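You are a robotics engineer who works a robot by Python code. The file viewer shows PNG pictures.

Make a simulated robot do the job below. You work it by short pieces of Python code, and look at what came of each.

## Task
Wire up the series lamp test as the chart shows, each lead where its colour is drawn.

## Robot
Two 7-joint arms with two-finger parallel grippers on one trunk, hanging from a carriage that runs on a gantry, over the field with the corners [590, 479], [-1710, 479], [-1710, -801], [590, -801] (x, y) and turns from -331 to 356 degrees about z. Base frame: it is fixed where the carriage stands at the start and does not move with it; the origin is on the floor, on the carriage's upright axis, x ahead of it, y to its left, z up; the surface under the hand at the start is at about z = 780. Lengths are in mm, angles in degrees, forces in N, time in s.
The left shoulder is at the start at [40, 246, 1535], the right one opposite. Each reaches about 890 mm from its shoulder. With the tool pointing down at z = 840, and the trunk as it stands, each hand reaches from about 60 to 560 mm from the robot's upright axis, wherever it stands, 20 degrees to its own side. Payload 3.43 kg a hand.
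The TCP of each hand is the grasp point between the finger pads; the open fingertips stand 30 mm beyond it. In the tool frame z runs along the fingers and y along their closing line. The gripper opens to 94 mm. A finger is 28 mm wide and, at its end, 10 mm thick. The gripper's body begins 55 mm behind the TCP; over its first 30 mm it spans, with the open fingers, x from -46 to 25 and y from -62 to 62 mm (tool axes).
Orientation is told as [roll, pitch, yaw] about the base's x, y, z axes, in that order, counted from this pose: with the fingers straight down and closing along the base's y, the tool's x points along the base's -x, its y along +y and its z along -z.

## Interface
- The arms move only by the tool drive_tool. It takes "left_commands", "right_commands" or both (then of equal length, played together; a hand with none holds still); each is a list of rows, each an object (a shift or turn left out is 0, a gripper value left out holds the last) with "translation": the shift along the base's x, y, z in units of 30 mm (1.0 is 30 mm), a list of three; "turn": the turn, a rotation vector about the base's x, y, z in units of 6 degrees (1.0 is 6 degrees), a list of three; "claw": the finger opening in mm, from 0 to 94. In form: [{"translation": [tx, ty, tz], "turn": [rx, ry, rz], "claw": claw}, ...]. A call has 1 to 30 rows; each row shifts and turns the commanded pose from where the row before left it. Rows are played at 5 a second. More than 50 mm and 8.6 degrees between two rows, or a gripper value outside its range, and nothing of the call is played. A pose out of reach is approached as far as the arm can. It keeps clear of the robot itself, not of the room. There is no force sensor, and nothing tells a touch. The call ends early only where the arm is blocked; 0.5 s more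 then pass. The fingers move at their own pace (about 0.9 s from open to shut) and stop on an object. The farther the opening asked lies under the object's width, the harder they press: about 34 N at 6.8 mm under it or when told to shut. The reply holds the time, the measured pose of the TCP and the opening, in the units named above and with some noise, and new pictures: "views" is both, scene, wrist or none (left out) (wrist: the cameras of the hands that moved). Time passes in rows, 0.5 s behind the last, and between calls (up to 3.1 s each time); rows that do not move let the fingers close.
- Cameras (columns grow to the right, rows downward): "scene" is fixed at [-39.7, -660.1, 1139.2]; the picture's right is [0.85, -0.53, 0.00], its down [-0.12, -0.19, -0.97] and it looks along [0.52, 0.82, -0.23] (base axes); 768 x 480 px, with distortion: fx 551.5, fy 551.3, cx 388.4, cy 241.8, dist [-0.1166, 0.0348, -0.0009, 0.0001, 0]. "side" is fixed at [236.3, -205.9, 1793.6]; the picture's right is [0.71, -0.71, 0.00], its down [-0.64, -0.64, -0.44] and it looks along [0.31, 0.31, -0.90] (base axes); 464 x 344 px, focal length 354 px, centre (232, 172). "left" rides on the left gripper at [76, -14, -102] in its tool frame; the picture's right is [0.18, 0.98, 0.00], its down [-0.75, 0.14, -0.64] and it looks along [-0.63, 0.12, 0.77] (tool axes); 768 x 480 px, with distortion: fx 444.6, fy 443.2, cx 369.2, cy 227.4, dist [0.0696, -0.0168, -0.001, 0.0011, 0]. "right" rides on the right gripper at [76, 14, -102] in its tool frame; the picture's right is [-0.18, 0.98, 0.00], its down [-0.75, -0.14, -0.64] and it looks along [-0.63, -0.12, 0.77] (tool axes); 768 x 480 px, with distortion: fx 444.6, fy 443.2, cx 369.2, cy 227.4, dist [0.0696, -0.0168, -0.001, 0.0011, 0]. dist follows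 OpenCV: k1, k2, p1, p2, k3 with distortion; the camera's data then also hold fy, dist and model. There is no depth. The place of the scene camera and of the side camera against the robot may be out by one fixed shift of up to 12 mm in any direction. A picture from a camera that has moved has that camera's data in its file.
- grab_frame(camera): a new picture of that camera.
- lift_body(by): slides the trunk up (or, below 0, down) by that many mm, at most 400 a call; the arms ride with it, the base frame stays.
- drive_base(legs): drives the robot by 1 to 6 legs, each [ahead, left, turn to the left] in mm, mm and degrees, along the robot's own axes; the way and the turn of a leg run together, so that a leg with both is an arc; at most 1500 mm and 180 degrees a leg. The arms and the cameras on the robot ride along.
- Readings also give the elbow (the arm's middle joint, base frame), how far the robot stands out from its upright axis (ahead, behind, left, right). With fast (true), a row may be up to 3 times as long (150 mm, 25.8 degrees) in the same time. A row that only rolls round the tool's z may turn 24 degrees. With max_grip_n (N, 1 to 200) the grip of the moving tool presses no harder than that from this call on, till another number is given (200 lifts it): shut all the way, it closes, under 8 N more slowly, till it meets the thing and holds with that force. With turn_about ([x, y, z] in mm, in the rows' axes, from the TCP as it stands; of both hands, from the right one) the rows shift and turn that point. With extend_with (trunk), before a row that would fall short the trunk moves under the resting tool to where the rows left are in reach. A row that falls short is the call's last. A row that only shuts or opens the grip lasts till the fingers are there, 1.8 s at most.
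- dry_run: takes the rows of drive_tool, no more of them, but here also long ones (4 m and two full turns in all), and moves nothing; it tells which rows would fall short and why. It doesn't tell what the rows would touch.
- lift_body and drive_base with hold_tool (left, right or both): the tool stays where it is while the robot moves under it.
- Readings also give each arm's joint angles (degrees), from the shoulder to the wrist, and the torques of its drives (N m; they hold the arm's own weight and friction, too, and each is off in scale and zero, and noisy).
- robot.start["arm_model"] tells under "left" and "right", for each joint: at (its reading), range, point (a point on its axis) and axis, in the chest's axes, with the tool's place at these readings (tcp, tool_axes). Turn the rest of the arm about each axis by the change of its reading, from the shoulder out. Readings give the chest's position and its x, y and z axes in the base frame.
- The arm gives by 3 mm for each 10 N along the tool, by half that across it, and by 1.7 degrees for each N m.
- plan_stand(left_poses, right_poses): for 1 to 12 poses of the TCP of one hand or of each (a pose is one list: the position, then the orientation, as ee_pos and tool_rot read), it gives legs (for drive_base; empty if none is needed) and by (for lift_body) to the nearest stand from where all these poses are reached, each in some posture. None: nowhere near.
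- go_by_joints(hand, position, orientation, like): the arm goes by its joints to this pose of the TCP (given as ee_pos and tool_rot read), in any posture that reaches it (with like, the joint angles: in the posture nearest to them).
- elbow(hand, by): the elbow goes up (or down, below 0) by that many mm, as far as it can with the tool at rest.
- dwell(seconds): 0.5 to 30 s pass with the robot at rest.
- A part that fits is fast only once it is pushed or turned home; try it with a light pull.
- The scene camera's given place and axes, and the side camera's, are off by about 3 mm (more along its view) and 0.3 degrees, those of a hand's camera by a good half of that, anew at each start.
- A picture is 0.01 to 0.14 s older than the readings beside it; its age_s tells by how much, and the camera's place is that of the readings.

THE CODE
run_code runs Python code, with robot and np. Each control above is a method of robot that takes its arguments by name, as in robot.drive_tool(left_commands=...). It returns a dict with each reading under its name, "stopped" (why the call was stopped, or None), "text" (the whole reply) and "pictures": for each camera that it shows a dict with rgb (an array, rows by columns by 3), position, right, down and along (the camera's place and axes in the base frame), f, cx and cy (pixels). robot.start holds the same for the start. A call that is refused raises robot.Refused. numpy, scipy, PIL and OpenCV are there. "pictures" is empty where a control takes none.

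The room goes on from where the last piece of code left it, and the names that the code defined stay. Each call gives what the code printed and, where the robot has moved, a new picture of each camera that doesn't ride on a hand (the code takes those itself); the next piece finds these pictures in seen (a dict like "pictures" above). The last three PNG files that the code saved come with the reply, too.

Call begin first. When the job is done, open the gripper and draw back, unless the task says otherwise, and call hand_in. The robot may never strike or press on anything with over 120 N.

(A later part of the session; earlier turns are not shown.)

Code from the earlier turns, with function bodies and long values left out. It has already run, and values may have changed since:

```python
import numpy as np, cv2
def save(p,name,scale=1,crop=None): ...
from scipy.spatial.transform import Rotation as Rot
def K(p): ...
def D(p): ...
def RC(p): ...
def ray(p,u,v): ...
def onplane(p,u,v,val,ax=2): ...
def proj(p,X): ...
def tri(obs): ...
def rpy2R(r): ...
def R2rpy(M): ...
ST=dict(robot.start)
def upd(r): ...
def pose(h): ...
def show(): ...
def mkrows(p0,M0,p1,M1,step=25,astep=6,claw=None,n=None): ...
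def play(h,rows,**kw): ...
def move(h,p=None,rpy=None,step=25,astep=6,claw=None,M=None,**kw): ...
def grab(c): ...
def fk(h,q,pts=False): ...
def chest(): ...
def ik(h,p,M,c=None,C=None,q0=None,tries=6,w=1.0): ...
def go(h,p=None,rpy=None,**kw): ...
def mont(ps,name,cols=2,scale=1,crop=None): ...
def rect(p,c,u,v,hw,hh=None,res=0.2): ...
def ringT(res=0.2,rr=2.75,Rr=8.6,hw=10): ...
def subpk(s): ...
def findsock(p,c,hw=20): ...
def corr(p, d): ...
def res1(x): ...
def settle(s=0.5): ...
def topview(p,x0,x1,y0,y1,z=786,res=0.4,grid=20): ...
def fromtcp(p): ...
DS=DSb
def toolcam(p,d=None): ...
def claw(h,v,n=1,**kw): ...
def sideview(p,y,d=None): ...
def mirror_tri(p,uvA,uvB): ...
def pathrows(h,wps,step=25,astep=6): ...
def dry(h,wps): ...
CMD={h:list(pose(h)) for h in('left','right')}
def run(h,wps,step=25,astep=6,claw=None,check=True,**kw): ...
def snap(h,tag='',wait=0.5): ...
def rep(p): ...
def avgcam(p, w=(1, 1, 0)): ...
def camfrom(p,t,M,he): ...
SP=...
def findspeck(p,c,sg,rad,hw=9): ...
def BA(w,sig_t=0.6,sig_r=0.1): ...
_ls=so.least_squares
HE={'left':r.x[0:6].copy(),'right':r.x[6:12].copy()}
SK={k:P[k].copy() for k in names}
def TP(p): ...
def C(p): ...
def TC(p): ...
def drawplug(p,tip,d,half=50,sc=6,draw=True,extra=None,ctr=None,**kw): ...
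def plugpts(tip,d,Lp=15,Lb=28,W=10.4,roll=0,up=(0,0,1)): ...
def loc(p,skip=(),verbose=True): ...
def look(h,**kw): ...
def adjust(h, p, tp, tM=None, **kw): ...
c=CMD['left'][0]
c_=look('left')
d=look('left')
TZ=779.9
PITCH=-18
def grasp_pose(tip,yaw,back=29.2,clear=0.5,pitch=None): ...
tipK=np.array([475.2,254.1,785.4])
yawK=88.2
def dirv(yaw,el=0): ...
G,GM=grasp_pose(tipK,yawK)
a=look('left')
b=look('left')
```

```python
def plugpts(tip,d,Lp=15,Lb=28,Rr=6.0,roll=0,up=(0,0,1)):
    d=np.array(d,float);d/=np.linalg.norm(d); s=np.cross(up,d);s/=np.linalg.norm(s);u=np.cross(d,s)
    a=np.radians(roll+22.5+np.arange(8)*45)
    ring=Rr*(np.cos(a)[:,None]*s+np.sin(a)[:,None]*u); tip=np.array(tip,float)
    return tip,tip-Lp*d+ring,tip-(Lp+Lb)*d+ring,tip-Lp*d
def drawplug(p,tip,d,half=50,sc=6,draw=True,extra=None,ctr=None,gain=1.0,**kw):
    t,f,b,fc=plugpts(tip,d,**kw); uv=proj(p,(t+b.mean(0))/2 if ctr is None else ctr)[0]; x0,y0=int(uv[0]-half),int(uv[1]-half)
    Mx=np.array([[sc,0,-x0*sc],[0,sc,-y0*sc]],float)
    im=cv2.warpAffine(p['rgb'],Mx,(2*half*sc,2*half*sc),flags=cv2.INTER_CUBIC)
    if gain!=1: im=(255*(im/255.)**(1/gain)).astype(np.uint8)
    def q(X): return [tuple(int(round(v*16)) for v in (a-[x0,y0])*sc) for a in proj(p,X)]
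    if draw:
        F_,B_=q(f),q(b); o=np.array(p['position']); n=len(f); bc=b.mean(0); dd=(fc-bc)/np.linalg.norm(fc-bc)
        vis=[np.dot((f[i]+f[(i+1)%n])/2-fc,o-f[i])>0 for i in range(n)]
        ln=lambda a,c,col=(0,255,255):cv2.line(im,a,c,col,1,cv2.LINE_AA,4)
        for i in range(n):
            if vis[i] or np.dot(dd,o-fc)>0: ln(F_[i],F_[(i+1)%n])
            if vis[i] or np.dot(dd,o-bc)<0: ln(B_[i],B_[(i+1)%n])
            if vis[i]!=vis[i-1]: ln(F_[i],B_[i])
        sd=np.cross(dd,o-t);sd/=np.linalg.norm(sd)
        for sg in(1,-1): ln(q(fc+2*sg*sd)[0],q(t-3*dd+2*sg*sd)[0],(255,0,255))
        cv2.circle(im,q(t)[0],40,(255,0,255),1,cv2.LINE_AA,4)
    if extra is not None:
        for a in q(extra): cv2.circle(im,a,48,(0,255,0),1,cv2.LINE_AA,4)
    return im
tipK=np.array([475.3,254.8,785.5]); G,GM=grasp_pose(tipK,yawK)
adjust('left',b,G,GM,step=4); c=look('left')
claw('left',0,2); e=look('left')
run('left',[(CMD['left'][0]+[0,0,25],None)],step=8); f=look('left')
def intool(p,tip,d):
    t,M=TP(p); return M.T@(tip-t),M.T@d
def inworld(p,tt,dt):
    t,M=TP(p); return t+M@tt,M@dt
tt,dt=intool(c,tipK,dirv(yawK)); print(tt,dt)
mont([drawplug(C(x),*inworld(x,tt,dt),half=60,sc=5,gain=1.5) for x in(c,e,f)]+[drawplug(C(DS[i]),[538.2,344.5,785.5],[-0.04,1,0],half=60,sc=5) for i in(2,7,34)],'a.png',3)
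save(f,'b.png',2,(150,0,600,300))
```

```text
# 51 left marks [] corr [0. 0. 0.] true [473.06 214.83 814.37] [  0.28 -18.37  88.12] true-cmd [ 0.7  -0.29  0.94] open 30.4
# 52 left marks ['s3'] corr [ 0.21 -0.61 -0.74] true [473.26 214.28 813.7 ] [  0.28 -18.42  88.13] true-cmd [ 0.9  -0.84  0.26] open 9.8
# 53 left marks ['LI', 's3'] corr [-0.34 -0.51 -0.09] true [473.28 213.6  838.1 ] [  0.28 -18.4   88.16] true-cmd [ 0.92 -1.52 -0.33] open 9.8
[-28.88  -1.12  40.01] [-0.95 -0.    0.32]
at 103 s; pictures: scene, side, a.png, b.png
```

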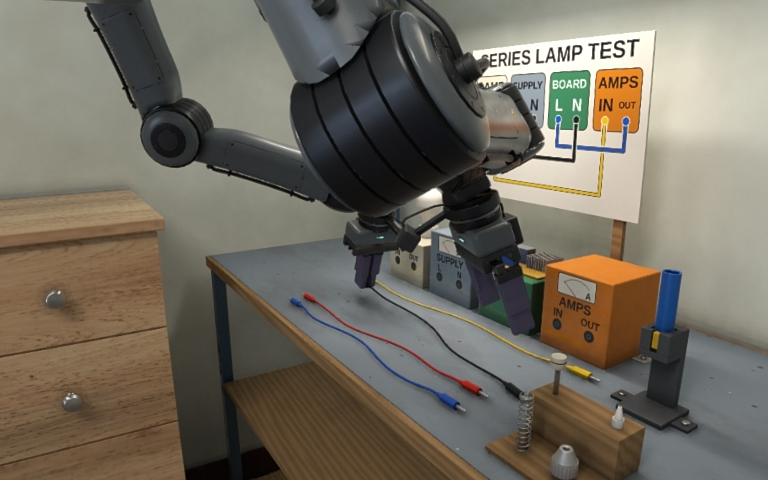

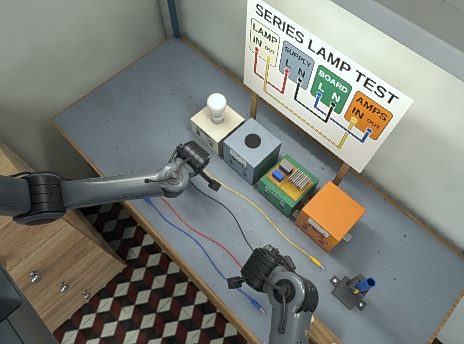

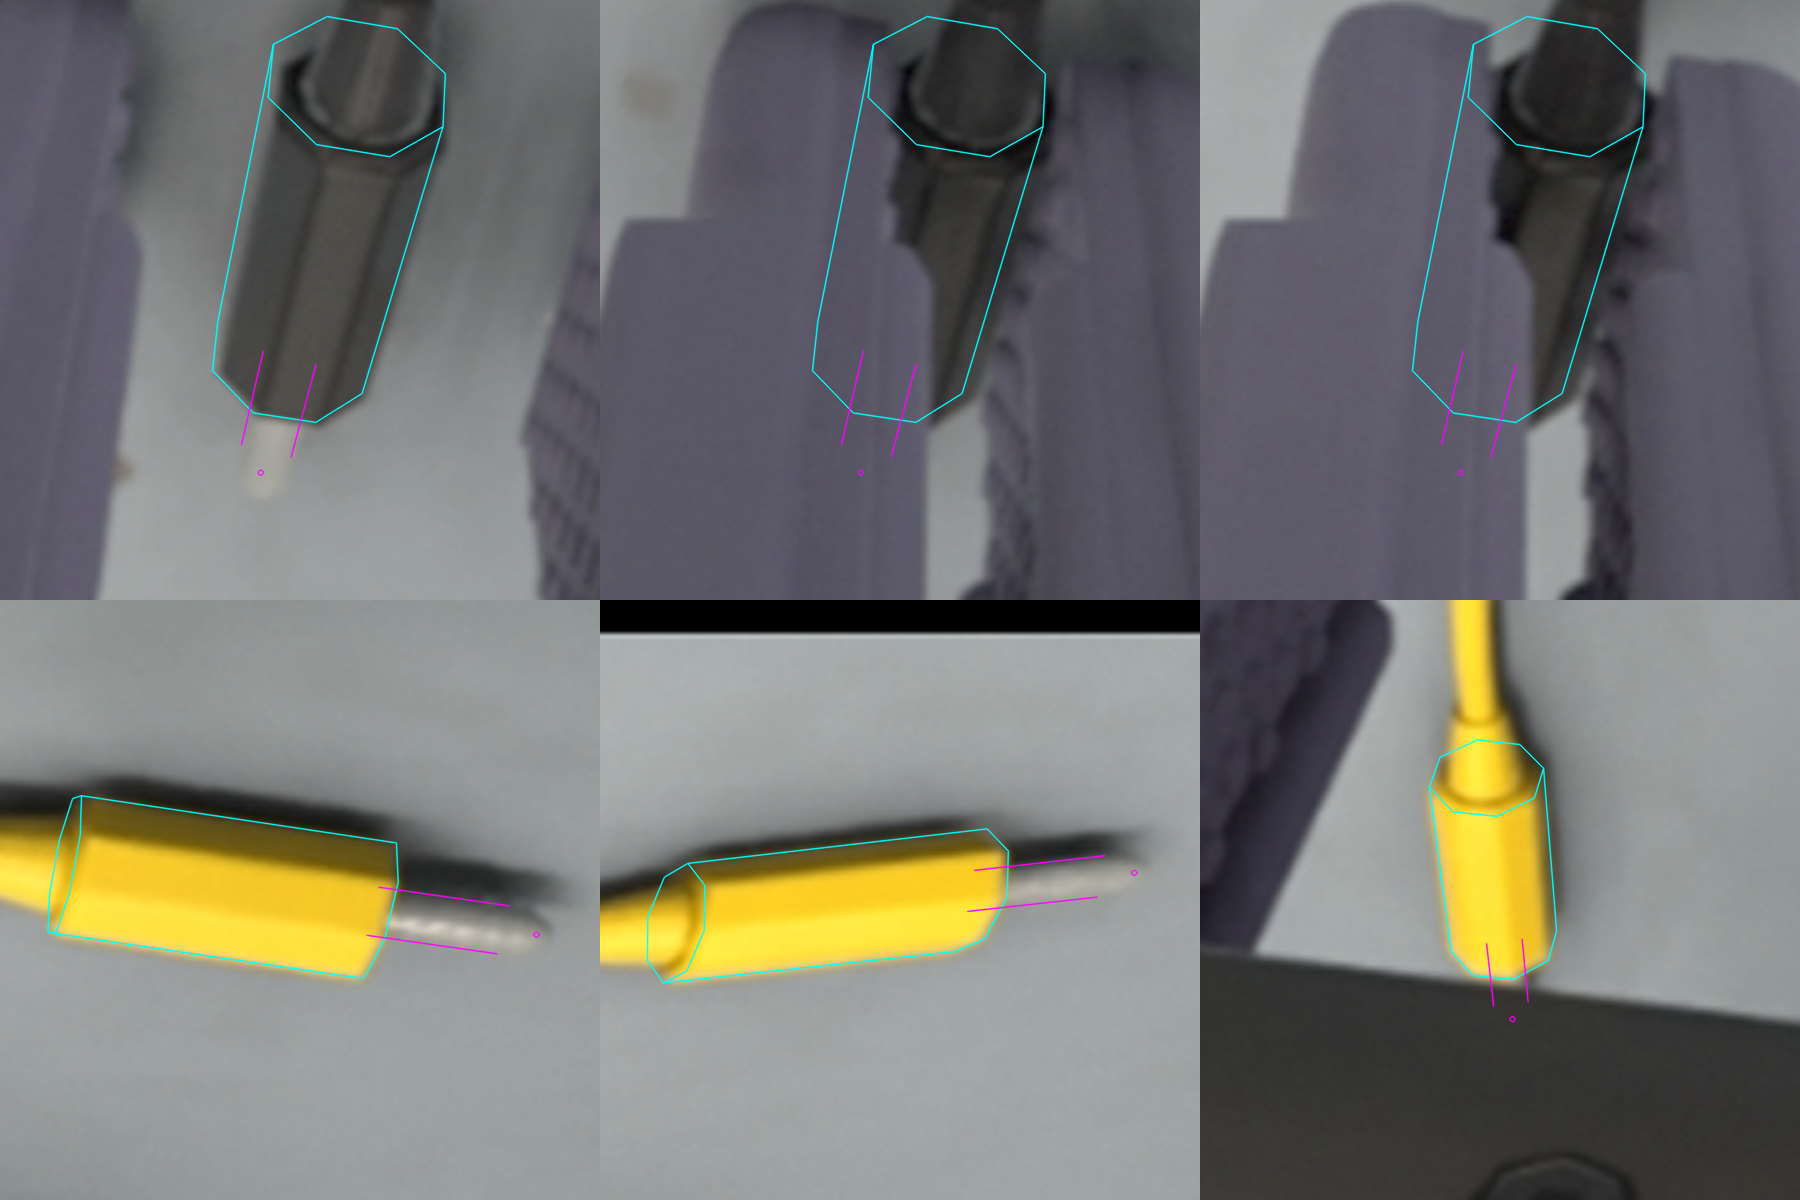

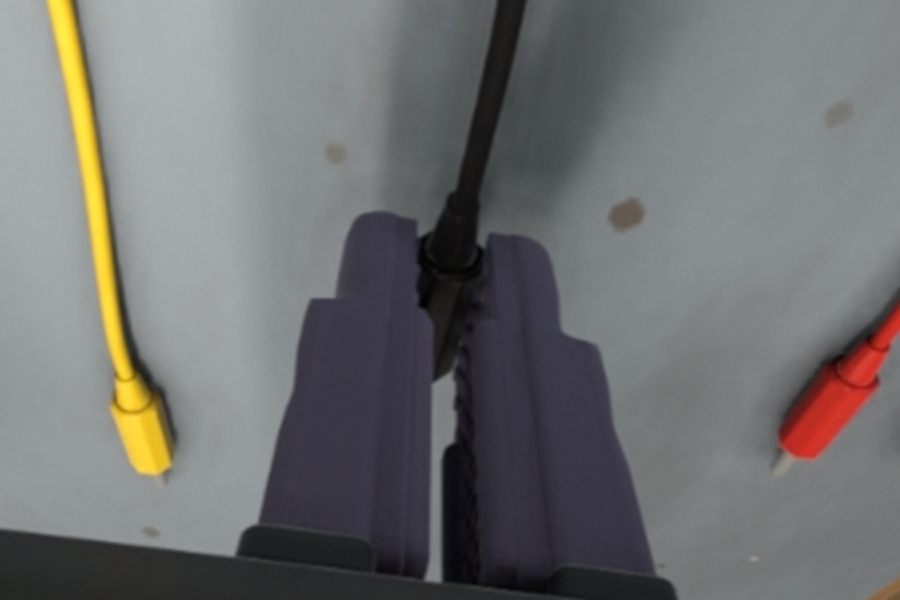

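```python
import functools
_pp=plugpts
def plugpts(tip,d,**kw):
    kw.setdefault('Lp',16); kw.setdefault('Lb',27.7); kw.setdefault('Rr',5.95); return _pp(tip,d,**kw)
tt=np.array([-30.3,0,40.3]); dt=np.array([-np.cos(np.radians(18.4)),0,np.sin(np.radians(18.4))])
def tool_for(tip,tt,dt,d=(1,0,0)):
    M0=rpy2R([0,PITCH,0]); a=M0@dt; d=np.array(d,float); ax=np.cross(a,d)
    M=Rot.from_rotvec(ax/max(np.linalg.norm(ax),1e-9)*np.arctan2(np.linalg.norm(ax),a@d)).as_matrix()@M0
    return np.array(tip)-M@tt,M
Gp,Mp=tool_for(SK['SN']+[-25,0,0],tt,dt); print(Gp,R2rpy(Mp))
run('left',[([475,205,875],None),([490,150,875],[0,PITCH,35]),([515,100,865],[0,PITCH,0]),(Gp,Mp)],step=12,astep=5)
a=look('left'); save(a,'a.png',1.5); show()
for w in ([500,-20,865],[0,-25,50]),([520,-10,865],[0,-25,65]),([530,-20,865],[0,-30,75]):
    print(dry('right',[([440,-120,910],[0,-20,10]),w]))
```

```text
[535.37  92.28 850.55] [  0.  -18.4   0. ]
# 54 left marks ['LO', 'BL', 's5'] corr [ 0.2  -0.61 -0.1 ] true [537.08  91.79 851.11] [  0.1  -18.64  -0.05] true-cmd [ 1.71 -0.49  0.56] open 9.8
left [536.9, 92.2, 850.7] [0.1, -18.6, 0.0] 9.8 q [16.5, 3.9, -30.5, 69.7, -5.4, -65.8, 35.6] elb [161.4, 253.4, 1107.0]
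right [439.7, -180.0, 909.6] [-0.1, -19.9, -19.9] 93.8 q [14.8, 27.5, -37.7, 97.4, -58.2, -73.8, 116.9] elb [143.1, -386.0, 1136.1]
t 108.7 chest [0.6, 0.2, 1427.9] [-0.5, 2.4, -0.2]
every row is in reach
every row is in reach
every row is in reach
at 109 s; pictures: scene, side, a.png
```

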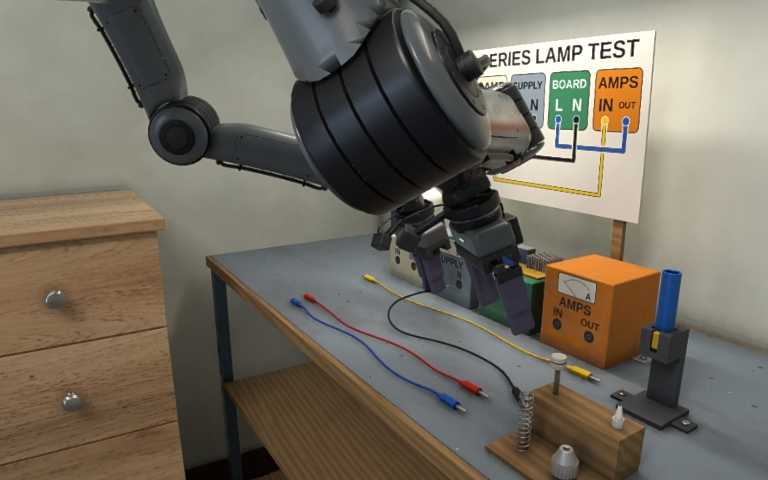

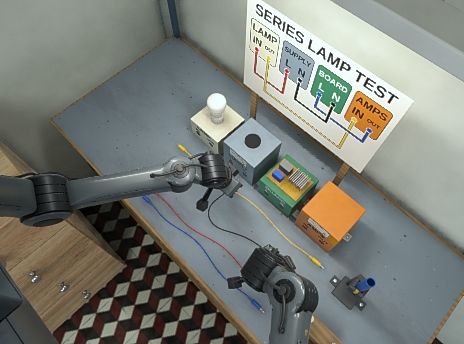

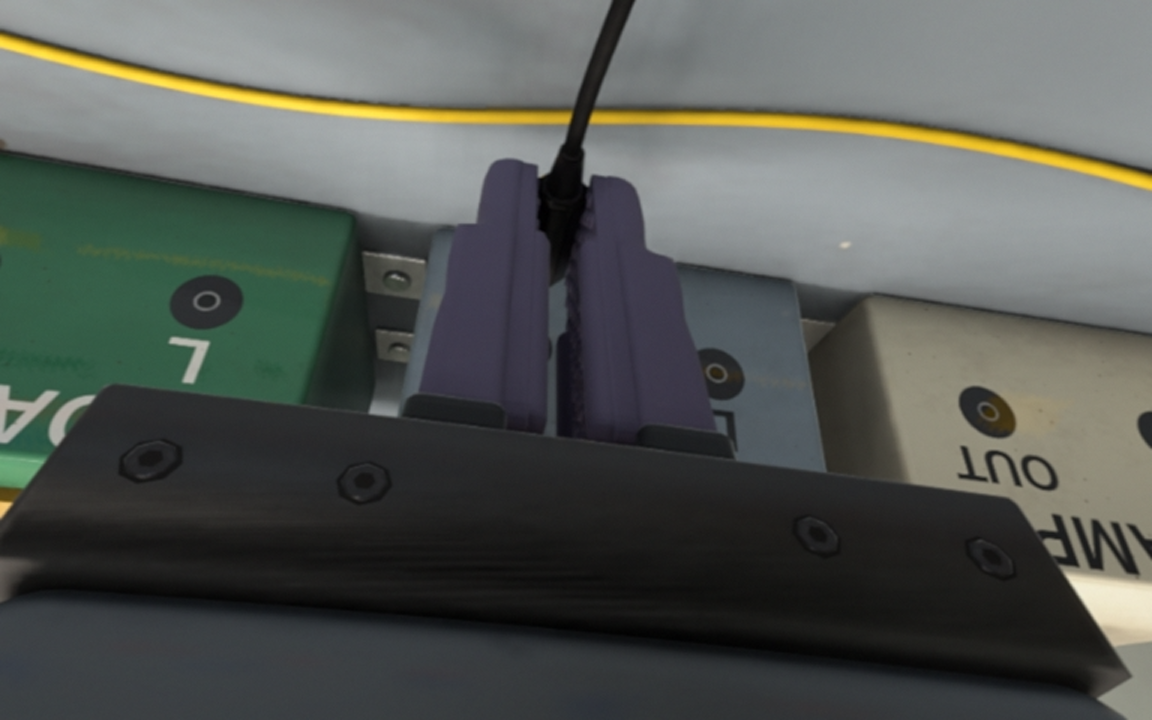

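```python
def predict(h,p,rpy,X):
    q=dict(DS[-1]); q['h']=h; return proj(camfrom(q,np.array(p,float),rpy2R(rpy),HE[h]),X)
X=[SK['SN'],SK['SN']+[-45,0,0]]
for w in ([515,-20,868],[0,-25,60]),([515,-20,868],[0,-35,60]),([520,-20,865],[0,-35,65]):
    print(predict('right',*w,X).ravel())
run('right',[([440,-120,910],[0,-25,10]),([490,-60,890],[0,-35,50]),([515,-22,866],[0,-35,60])],claw=80)
b=look('right'); a=look('left'); show()
save(b,'a.png',1.5)
tip,d=inworld(a,tt,dt); print(tip,d)
mont([drawplug(C(b),tip,d,half=50,sc=8,gain=1.4,draw=k,extra=[SK['SN']],ctr=tip+[-8,0,0]) for k in(0,1)],'b.png',2)
```

```text
[372.39 244.02 433.36 219.67]
[366.57 203.39 427.73 181.21]
[353.83 207.77 418.1  187.29]
# 55 right marks ['SL', 'SN', 'BN', 's1', 's2', 's3', 's4'] corr [-0.3  -1.07  0.35] true [514.39 -21.63 865.1 ] [ -0.2  -35.08  60.12] true-cmd [-0.61  0.37 -0.9 ] open 80.0
# 56 left marks ['LO', 'BL', 's5'] corr [ 0.33 -0.95 -0.3 ] true [537.    92.16 851.  ] [  0.09 -18.63  -0.05] true-cmd [ 1.64 -0.13  0.45] open 9.8
left [536.5, 93.3, 851.0] [0.1, -18.6, 0.0] 9.8 q [16.5, 4.0, -30.5, 69.9, -5.5, -66.0, 35.6] elb [161.9, 253.7, 1109.5]
right [514.6, -20.5, 864.9] [-0.1, -35.0, 60.1] 80.0 q [41.9, 23.3, -76.8, 70.7, -31.4, -16.6, 48.0] elb [260.6, -353.2, 1190.5]
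t 113.3 chest [0.7, 0.4, 1428.1] [-0.5, 2.4, -0.2]
[578.59  92.19 822.49] [ 1. -0.  0.]
at 113 s; pictures: scene, side, a.png, b.png
```

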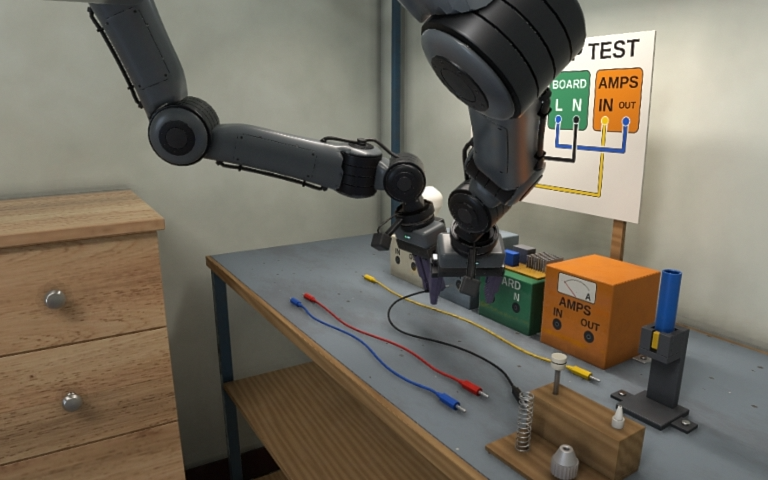

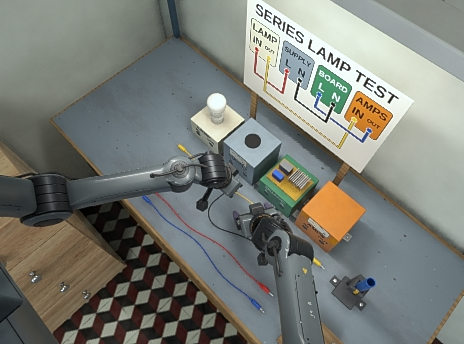

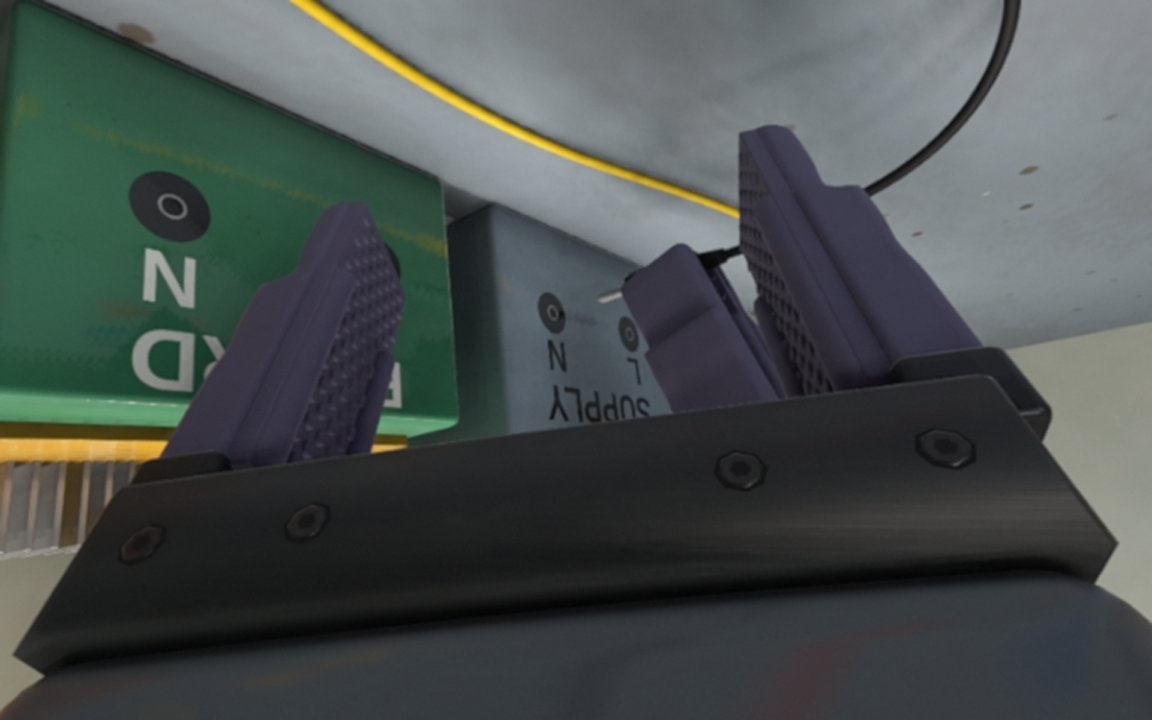

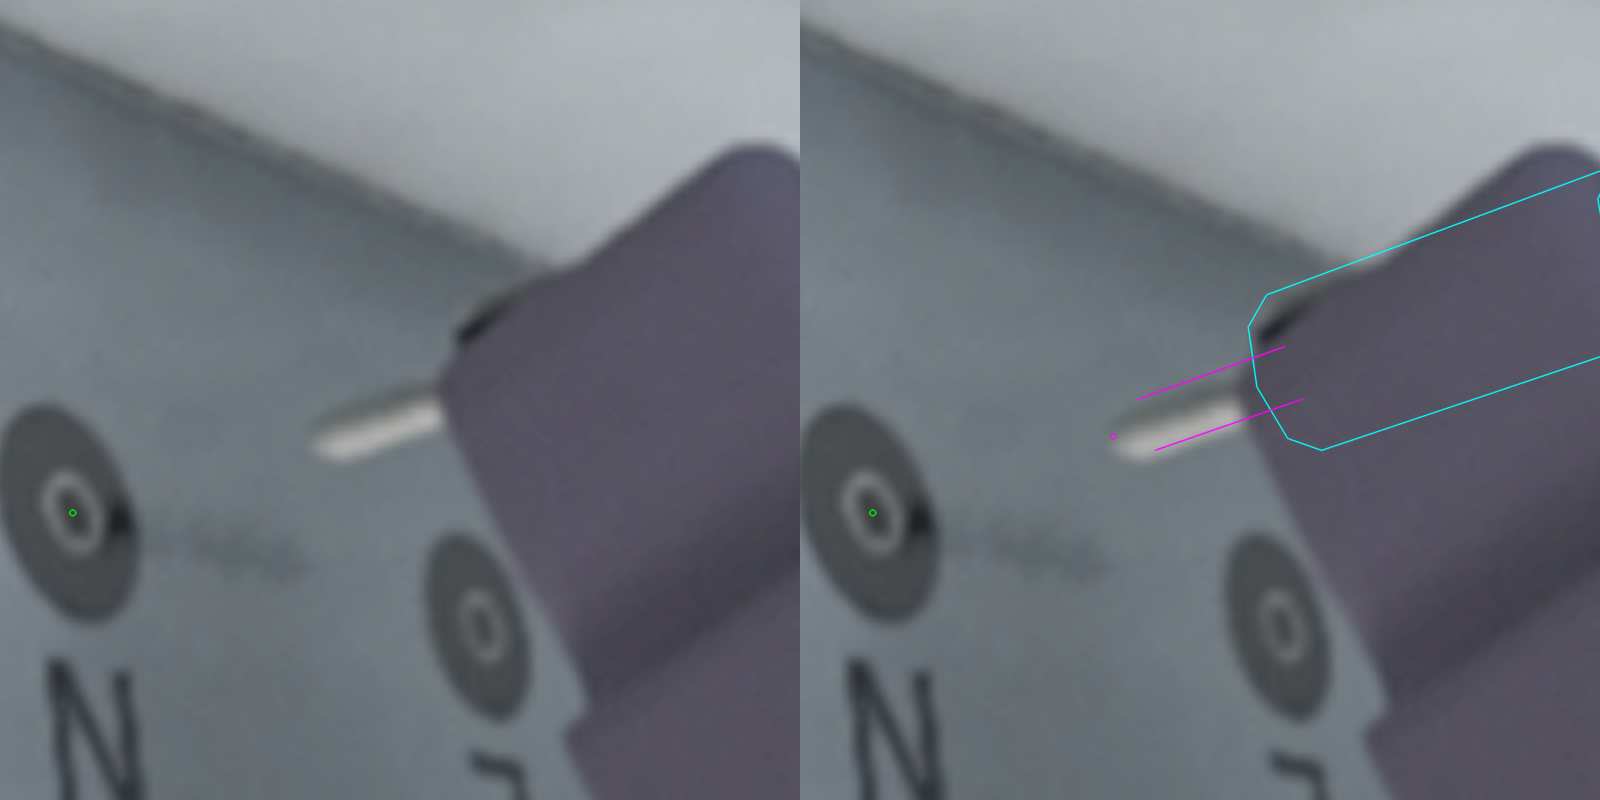

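```python
OTH={'left':'right','right':'left'}
def status(h,k,skip=True,obs=True):
    a=loc(snap(h),skip=(k,),verbose=False); tip,d=inworld(a,tt,dt); e=tip-SK[k]
    print('#',a['i'],a['marks'],'tip-sock',e,'dir(deg)',np.degrees(d[1:]),'true-cmd',a['T'][0]-a['cmd'][0],'open',a['open'])
    b=loc(snap(OTH[h],wait=0),skip=(k,),verbose=False) if obs else None
    return a,b,e
def tiles(a,b,k,draw=True):
    tip,d=inworld(a,tt,dt); out=[drawplug(C(a),tip,d,half=60,sc=5,gain=1.6,draw=draw,extra=[SK[k]],ctr=tip-27*d)]
    if b is not None: out+=[drawplug(C(b),tip,d,half=30,sc=10,gain=1.4,draw=x,extra=[SK[k]] if x else None,ctr=SK[k]+[-8,0,0]) for x in(0,1)]
    return out
def shift(h,v,step=3,**kw): return run(h,[(CMD[h][0]+np.array(v,float),None)],step=step,check=False,**kw)
tt=np.array([-30.3,-0.1,40.05])
tip,d=inworld(a,tt,dt); shift('left',SK['SN']+[-7,0,0]-tip,step=5)
a,b,e=status('left','SN'); T=tiles(a,b,'SN')
shift('left',np.array([-3,0,0])-e); a,b,e=status('left','SN'); T+=tiles(a,b,'SN')
mont(T,'a.png',3)
```

```text
# 57 ['LO', 'SL', 'BL', 's5'] tip-sock [-7.06  0.05 -0.08] dir(deg) [0.01 0.22] true-cmd [ 1.58 -0.1   0.38] open 9.8
# 59 ['LO', 'SL', 'BL', 's5'] tip-sock [-2.95  0.12 -0.42] dir(deg) [0.01 0.24] true-cmd [ 1.62  0.02 -0.06] open 9.8
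at 116 s; pictures: scene, side, a.png
```

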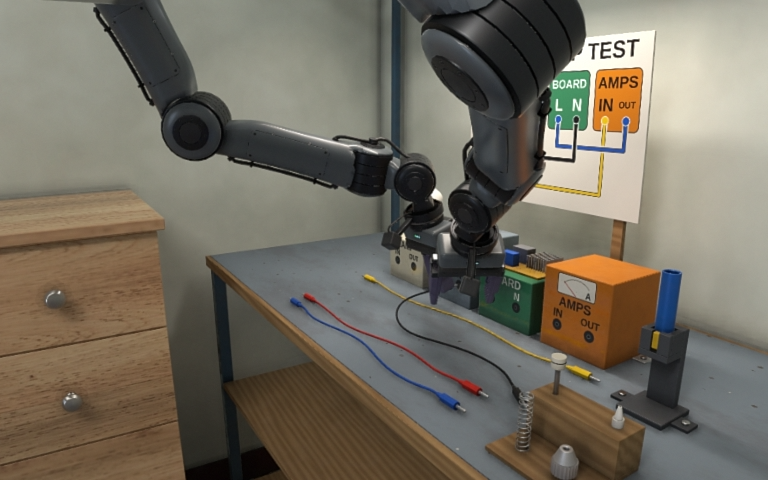

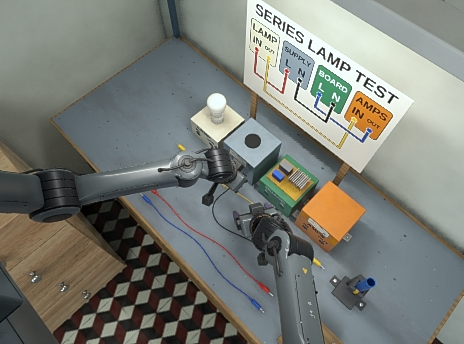

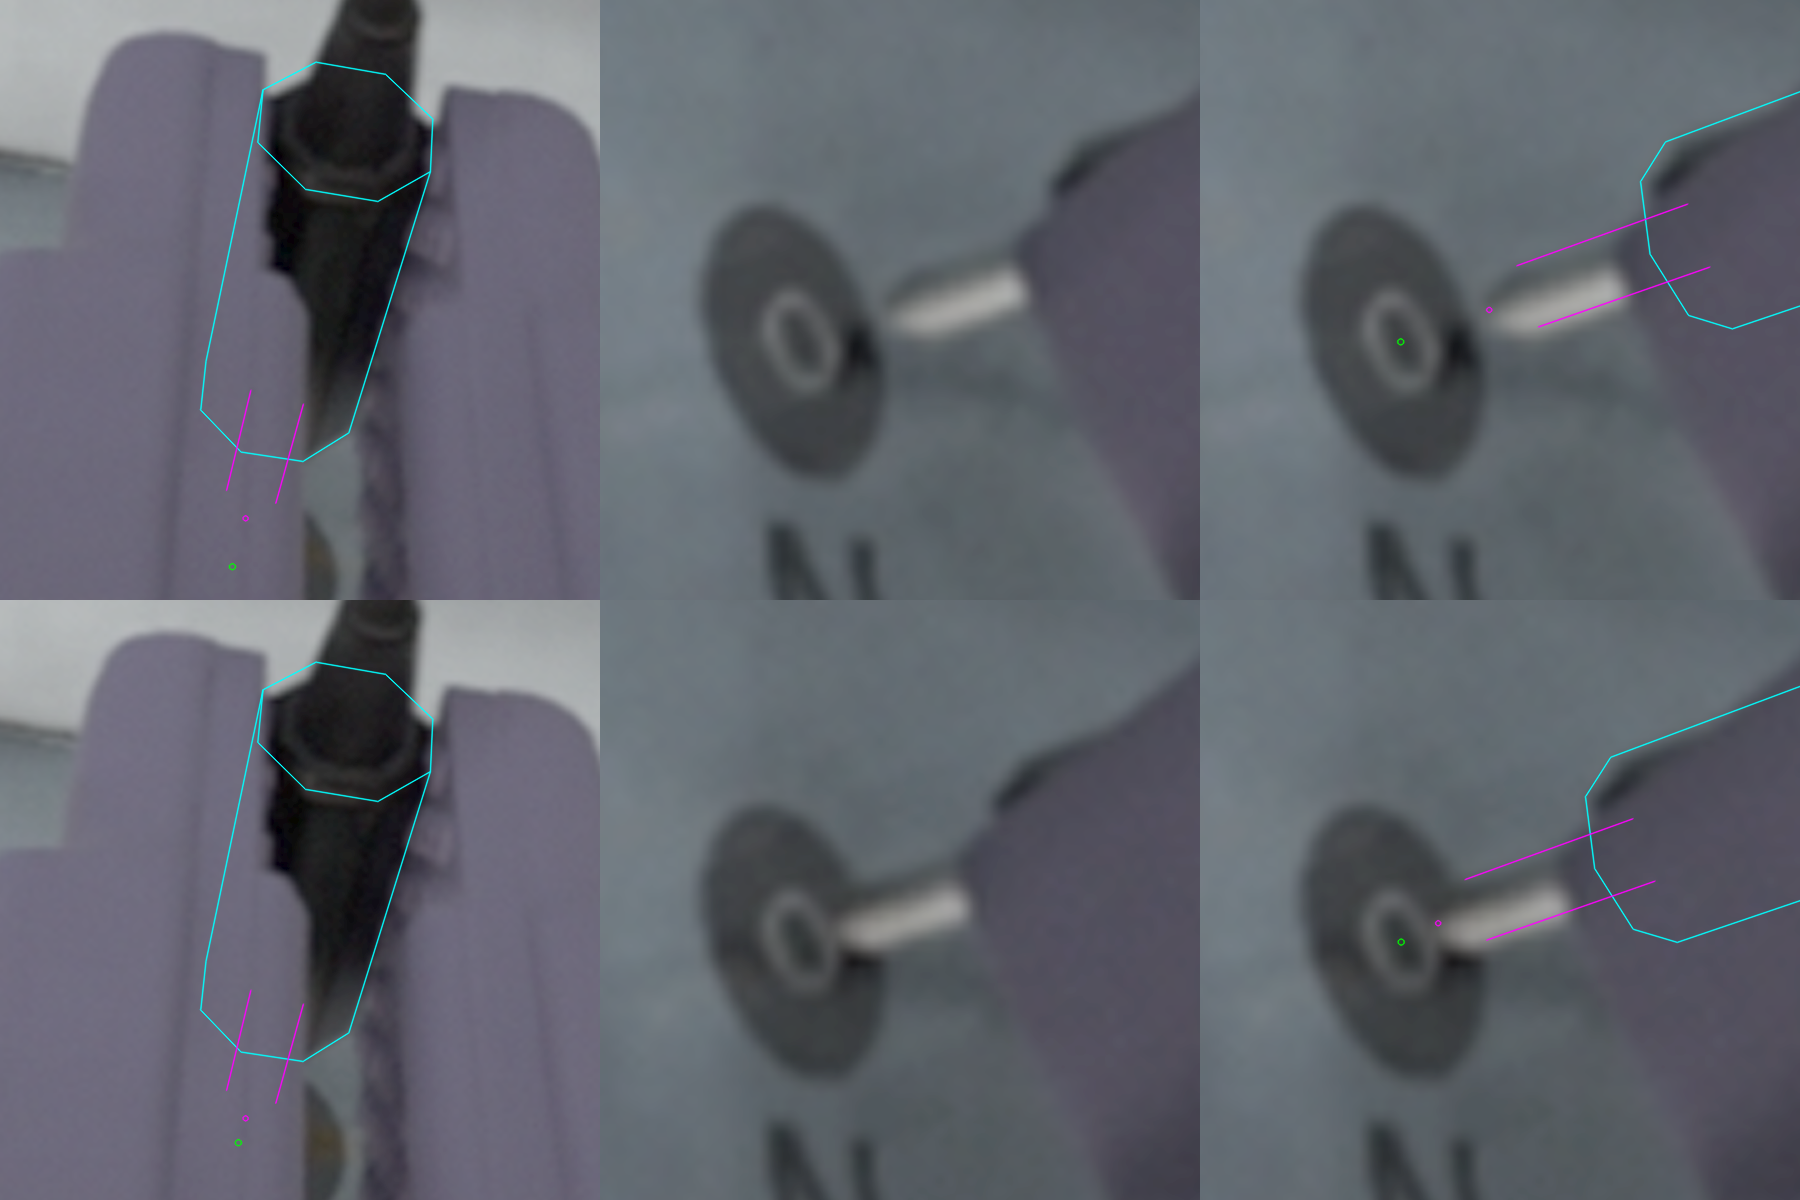

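```python
shift('left',[7,-0.1,0.2],step=2); a,b,e=status('left','SN'); T=tiles(a,b,'SN'); print(ST['left_joint torques'])
if e[0]>2.5:
    shift('left',[6,0,0],step=2); a,b,e=status('left','SN'); T+=tiles(a,b,'SN'); print(ST['left_joint torques'])
mont(T,'a.png',3)
```

```text
# 61 ['LO', 'SL', 'BL', 's5'] tip-sock [3.24 0.05 0.38] dir(deg) [-0.07  0.01] true-cmd [0.92 0.13 0.71] open 9.8
[19.18, -3.16, 2.62, 8.76, 0.61, 0.57, -0.04]
# 63 ['LO', 'SL', 'BL', 's5'] tip-sock [ 9.81 -0.28 -0.05] dir(deg) [-0.01 -0.07] true-cmd [ 1.53 -0.26  0.34] open 9.8
[19.1, -2.47, 2.31, 10.19, 0.63, 0.77, -0.03]
at 119 s; pictures: scene, side, a.png
```

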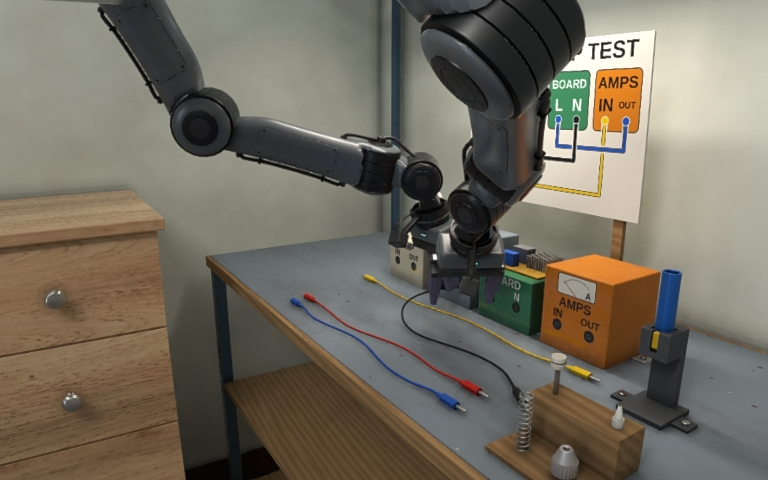

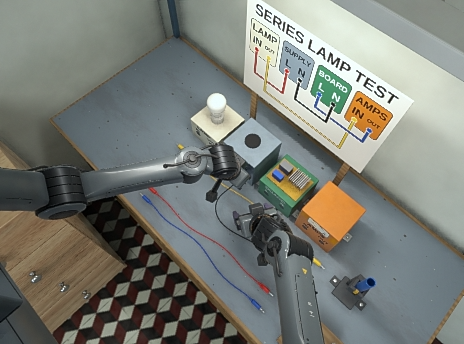

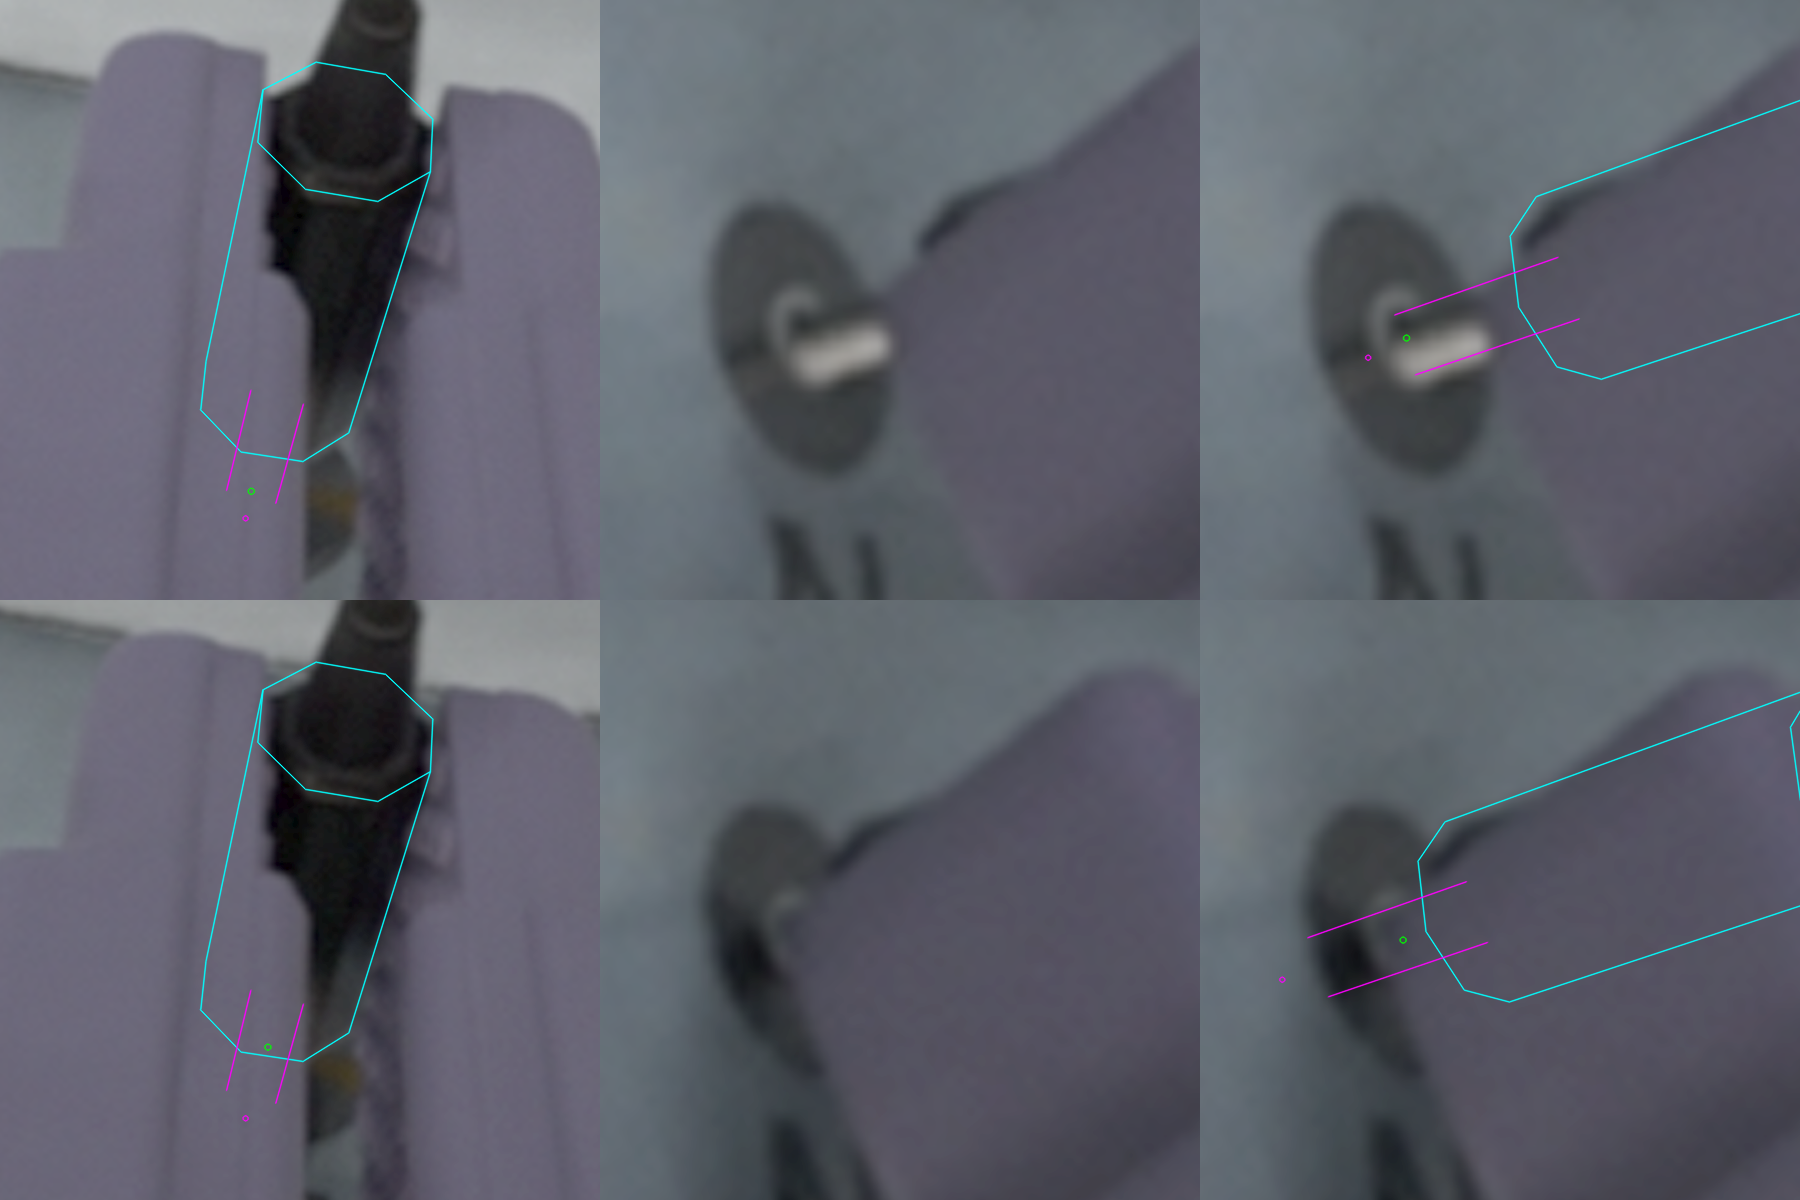

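```python
T=[]
for i in range(4):
    shift('left',[2,0,0],step=1); a,b,e=status('left','SN'); print(ST['left_joint torques'])
    if i>=1: T+=tiles(a,b,'SN')
    if (a['T'][0]-a['cmd'][0])[0]<-1.5: break
mont(T,'a.png',3)
```

```text
# 65 ['LO', 'SL', 'BL', 's5'] tip-sock [10.5  -0.28 -0.08] dir(deg) [-0.08 -0.19] true-cmd [ 0.29 -0.21  0.39] open 9.8
[20.42, -2.64, 2.99, 9.5, 0.92, 1.02, -0.01]
# 67 ['LO', 'SL', 'BL', 's5'] tip-sock [11.07 -0.23 -0.07] dir(deg) [-0.05 -0.2 ] true-cmd [-1.15 -0.2   0.41] open 9.8
[20.42, -2.9, 2.98, 9.64, 0.88, 1.29, 0.01]
# 69 ['LO', 'SL', 'BL', 's5'] tip-sock [11.7  -0.24 -0.08] dir(deg) [-0.09 -0.28] true-cmd [-2.47 -0.18  0.46] open 9.8
[20.63, -2.43, 2.99, 9.27, 1.02, 1.48, 0.02]
at 123 s; pictures: scene, side, a.png
```

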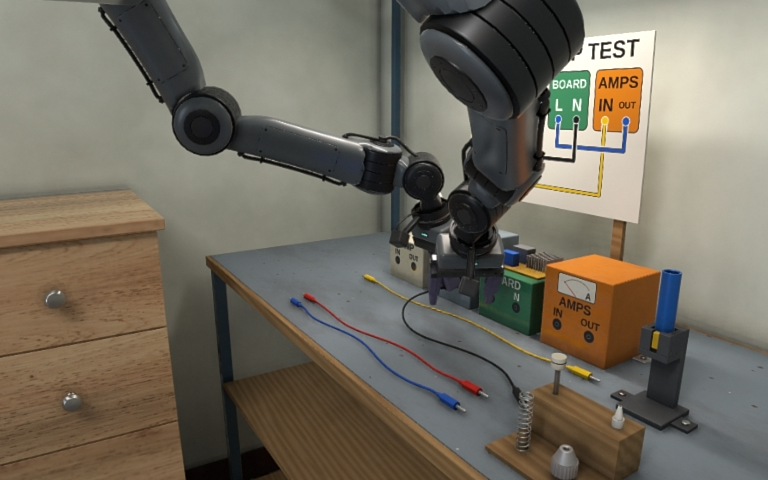

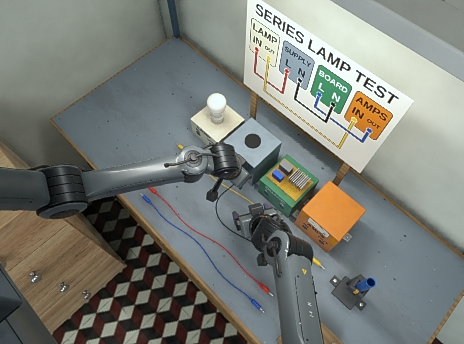

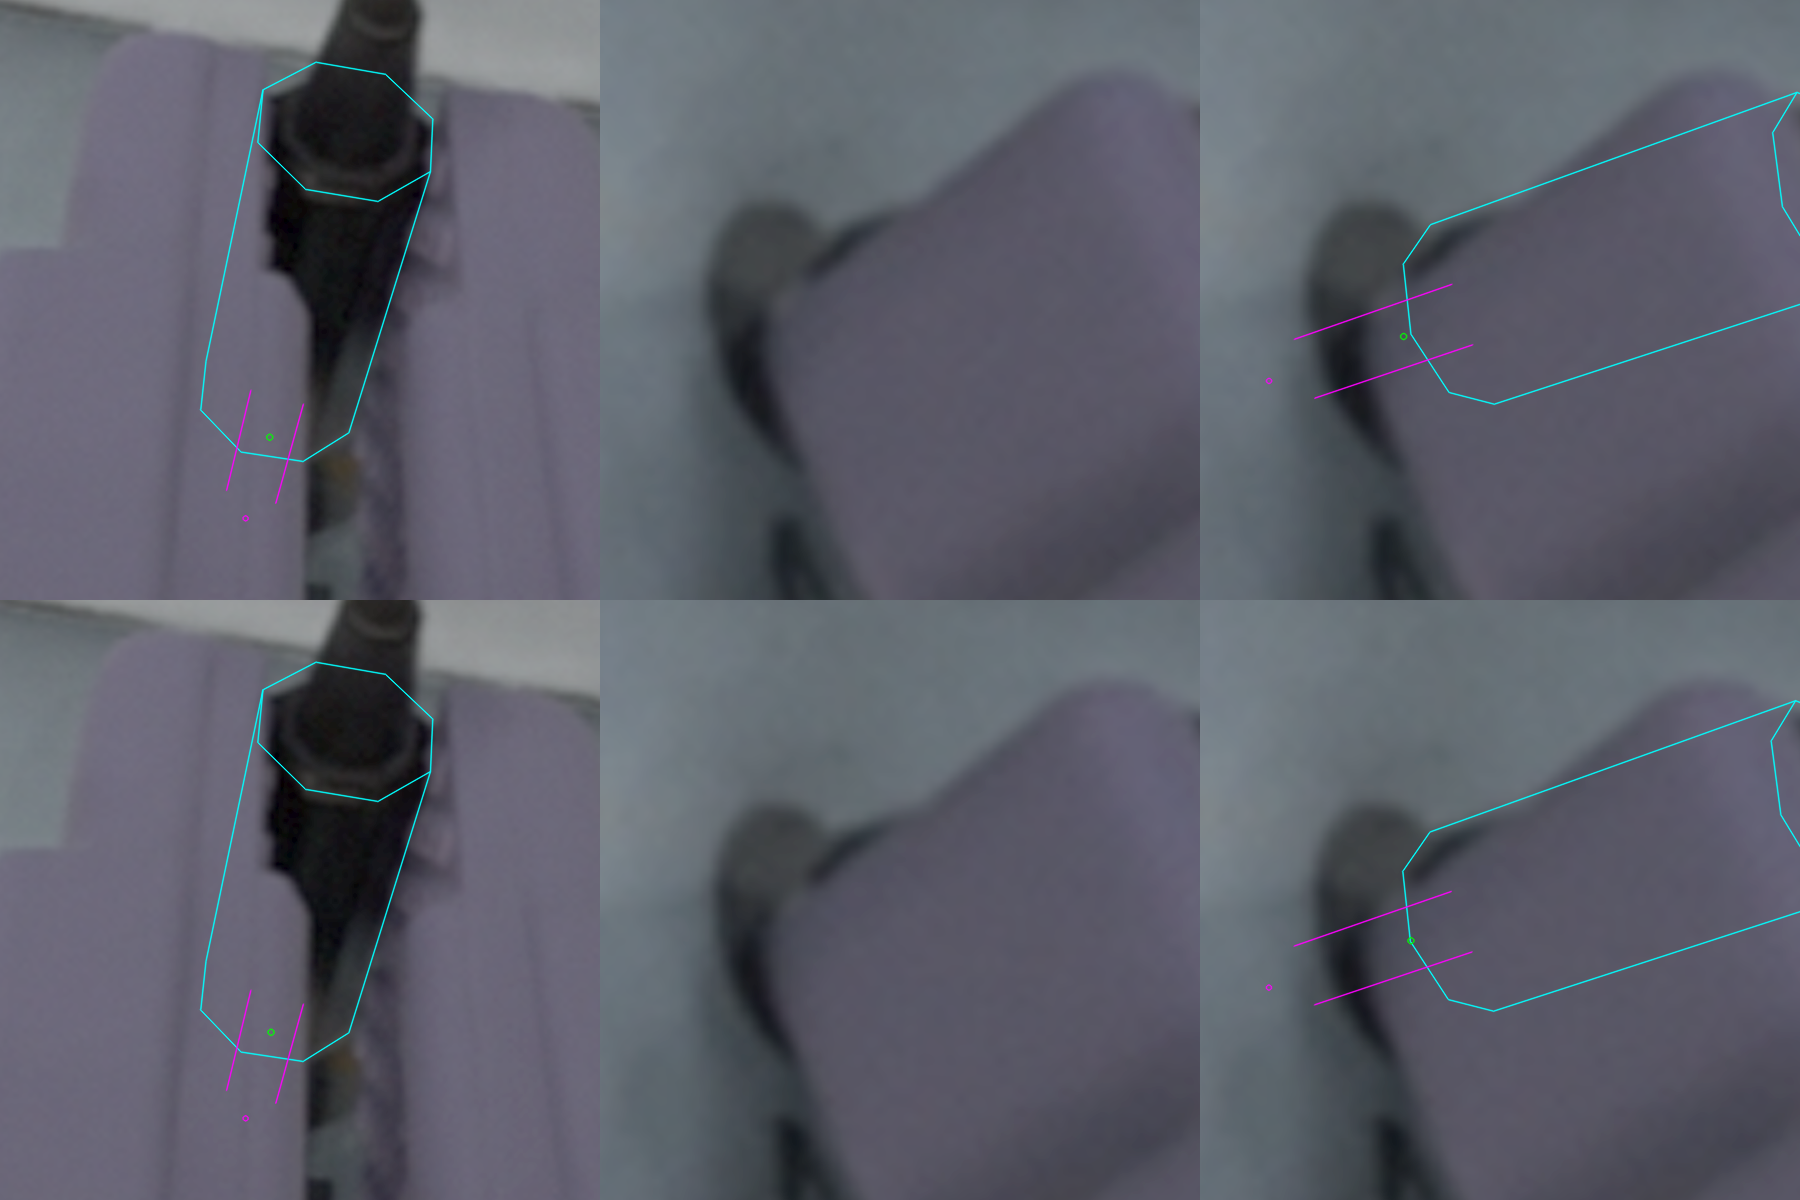

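```python
T=[]
for i in range(3):
    shift('left',[1.5,0,0],step=1); a,b,e=status('left','SN'); print(ST['left_joint torques'],ST['chest position'])
    T+=tiles(a,b,'SN')
    if e[0]>15.5: break
mont(T,'a.png',3)
save(b,'b.png',2,(200,100,600,300))
```

```text
# 71 ['LO', 'SL', 'BL', 's5'] tip-sock [12.76 -0.27 -0.14] dir(deg) [ 0.   -0.39] true-cmd [-2.86 -0.34  0.48] open 9.8
[21.96, -2.96, 3.21, 9.63, 1.09, 1.91, -0.04] [-1.9, -0.0, 1427.5]
# 73 ['LO', 'SL', 'BL', 's5'] tip-sock [15.84 -0.26 -0.15] dir(deg) [-0.01 -0.42] true-cmd [-1.26 -0.24  0.48] open 9.8
[21.29, -3.46, 2.59, 9.86, 0.85, 1.57, -0.03] [-1.6, -0.0, 1427.5]
at 125 s; pictures: scene, side, a.png, b.png
```

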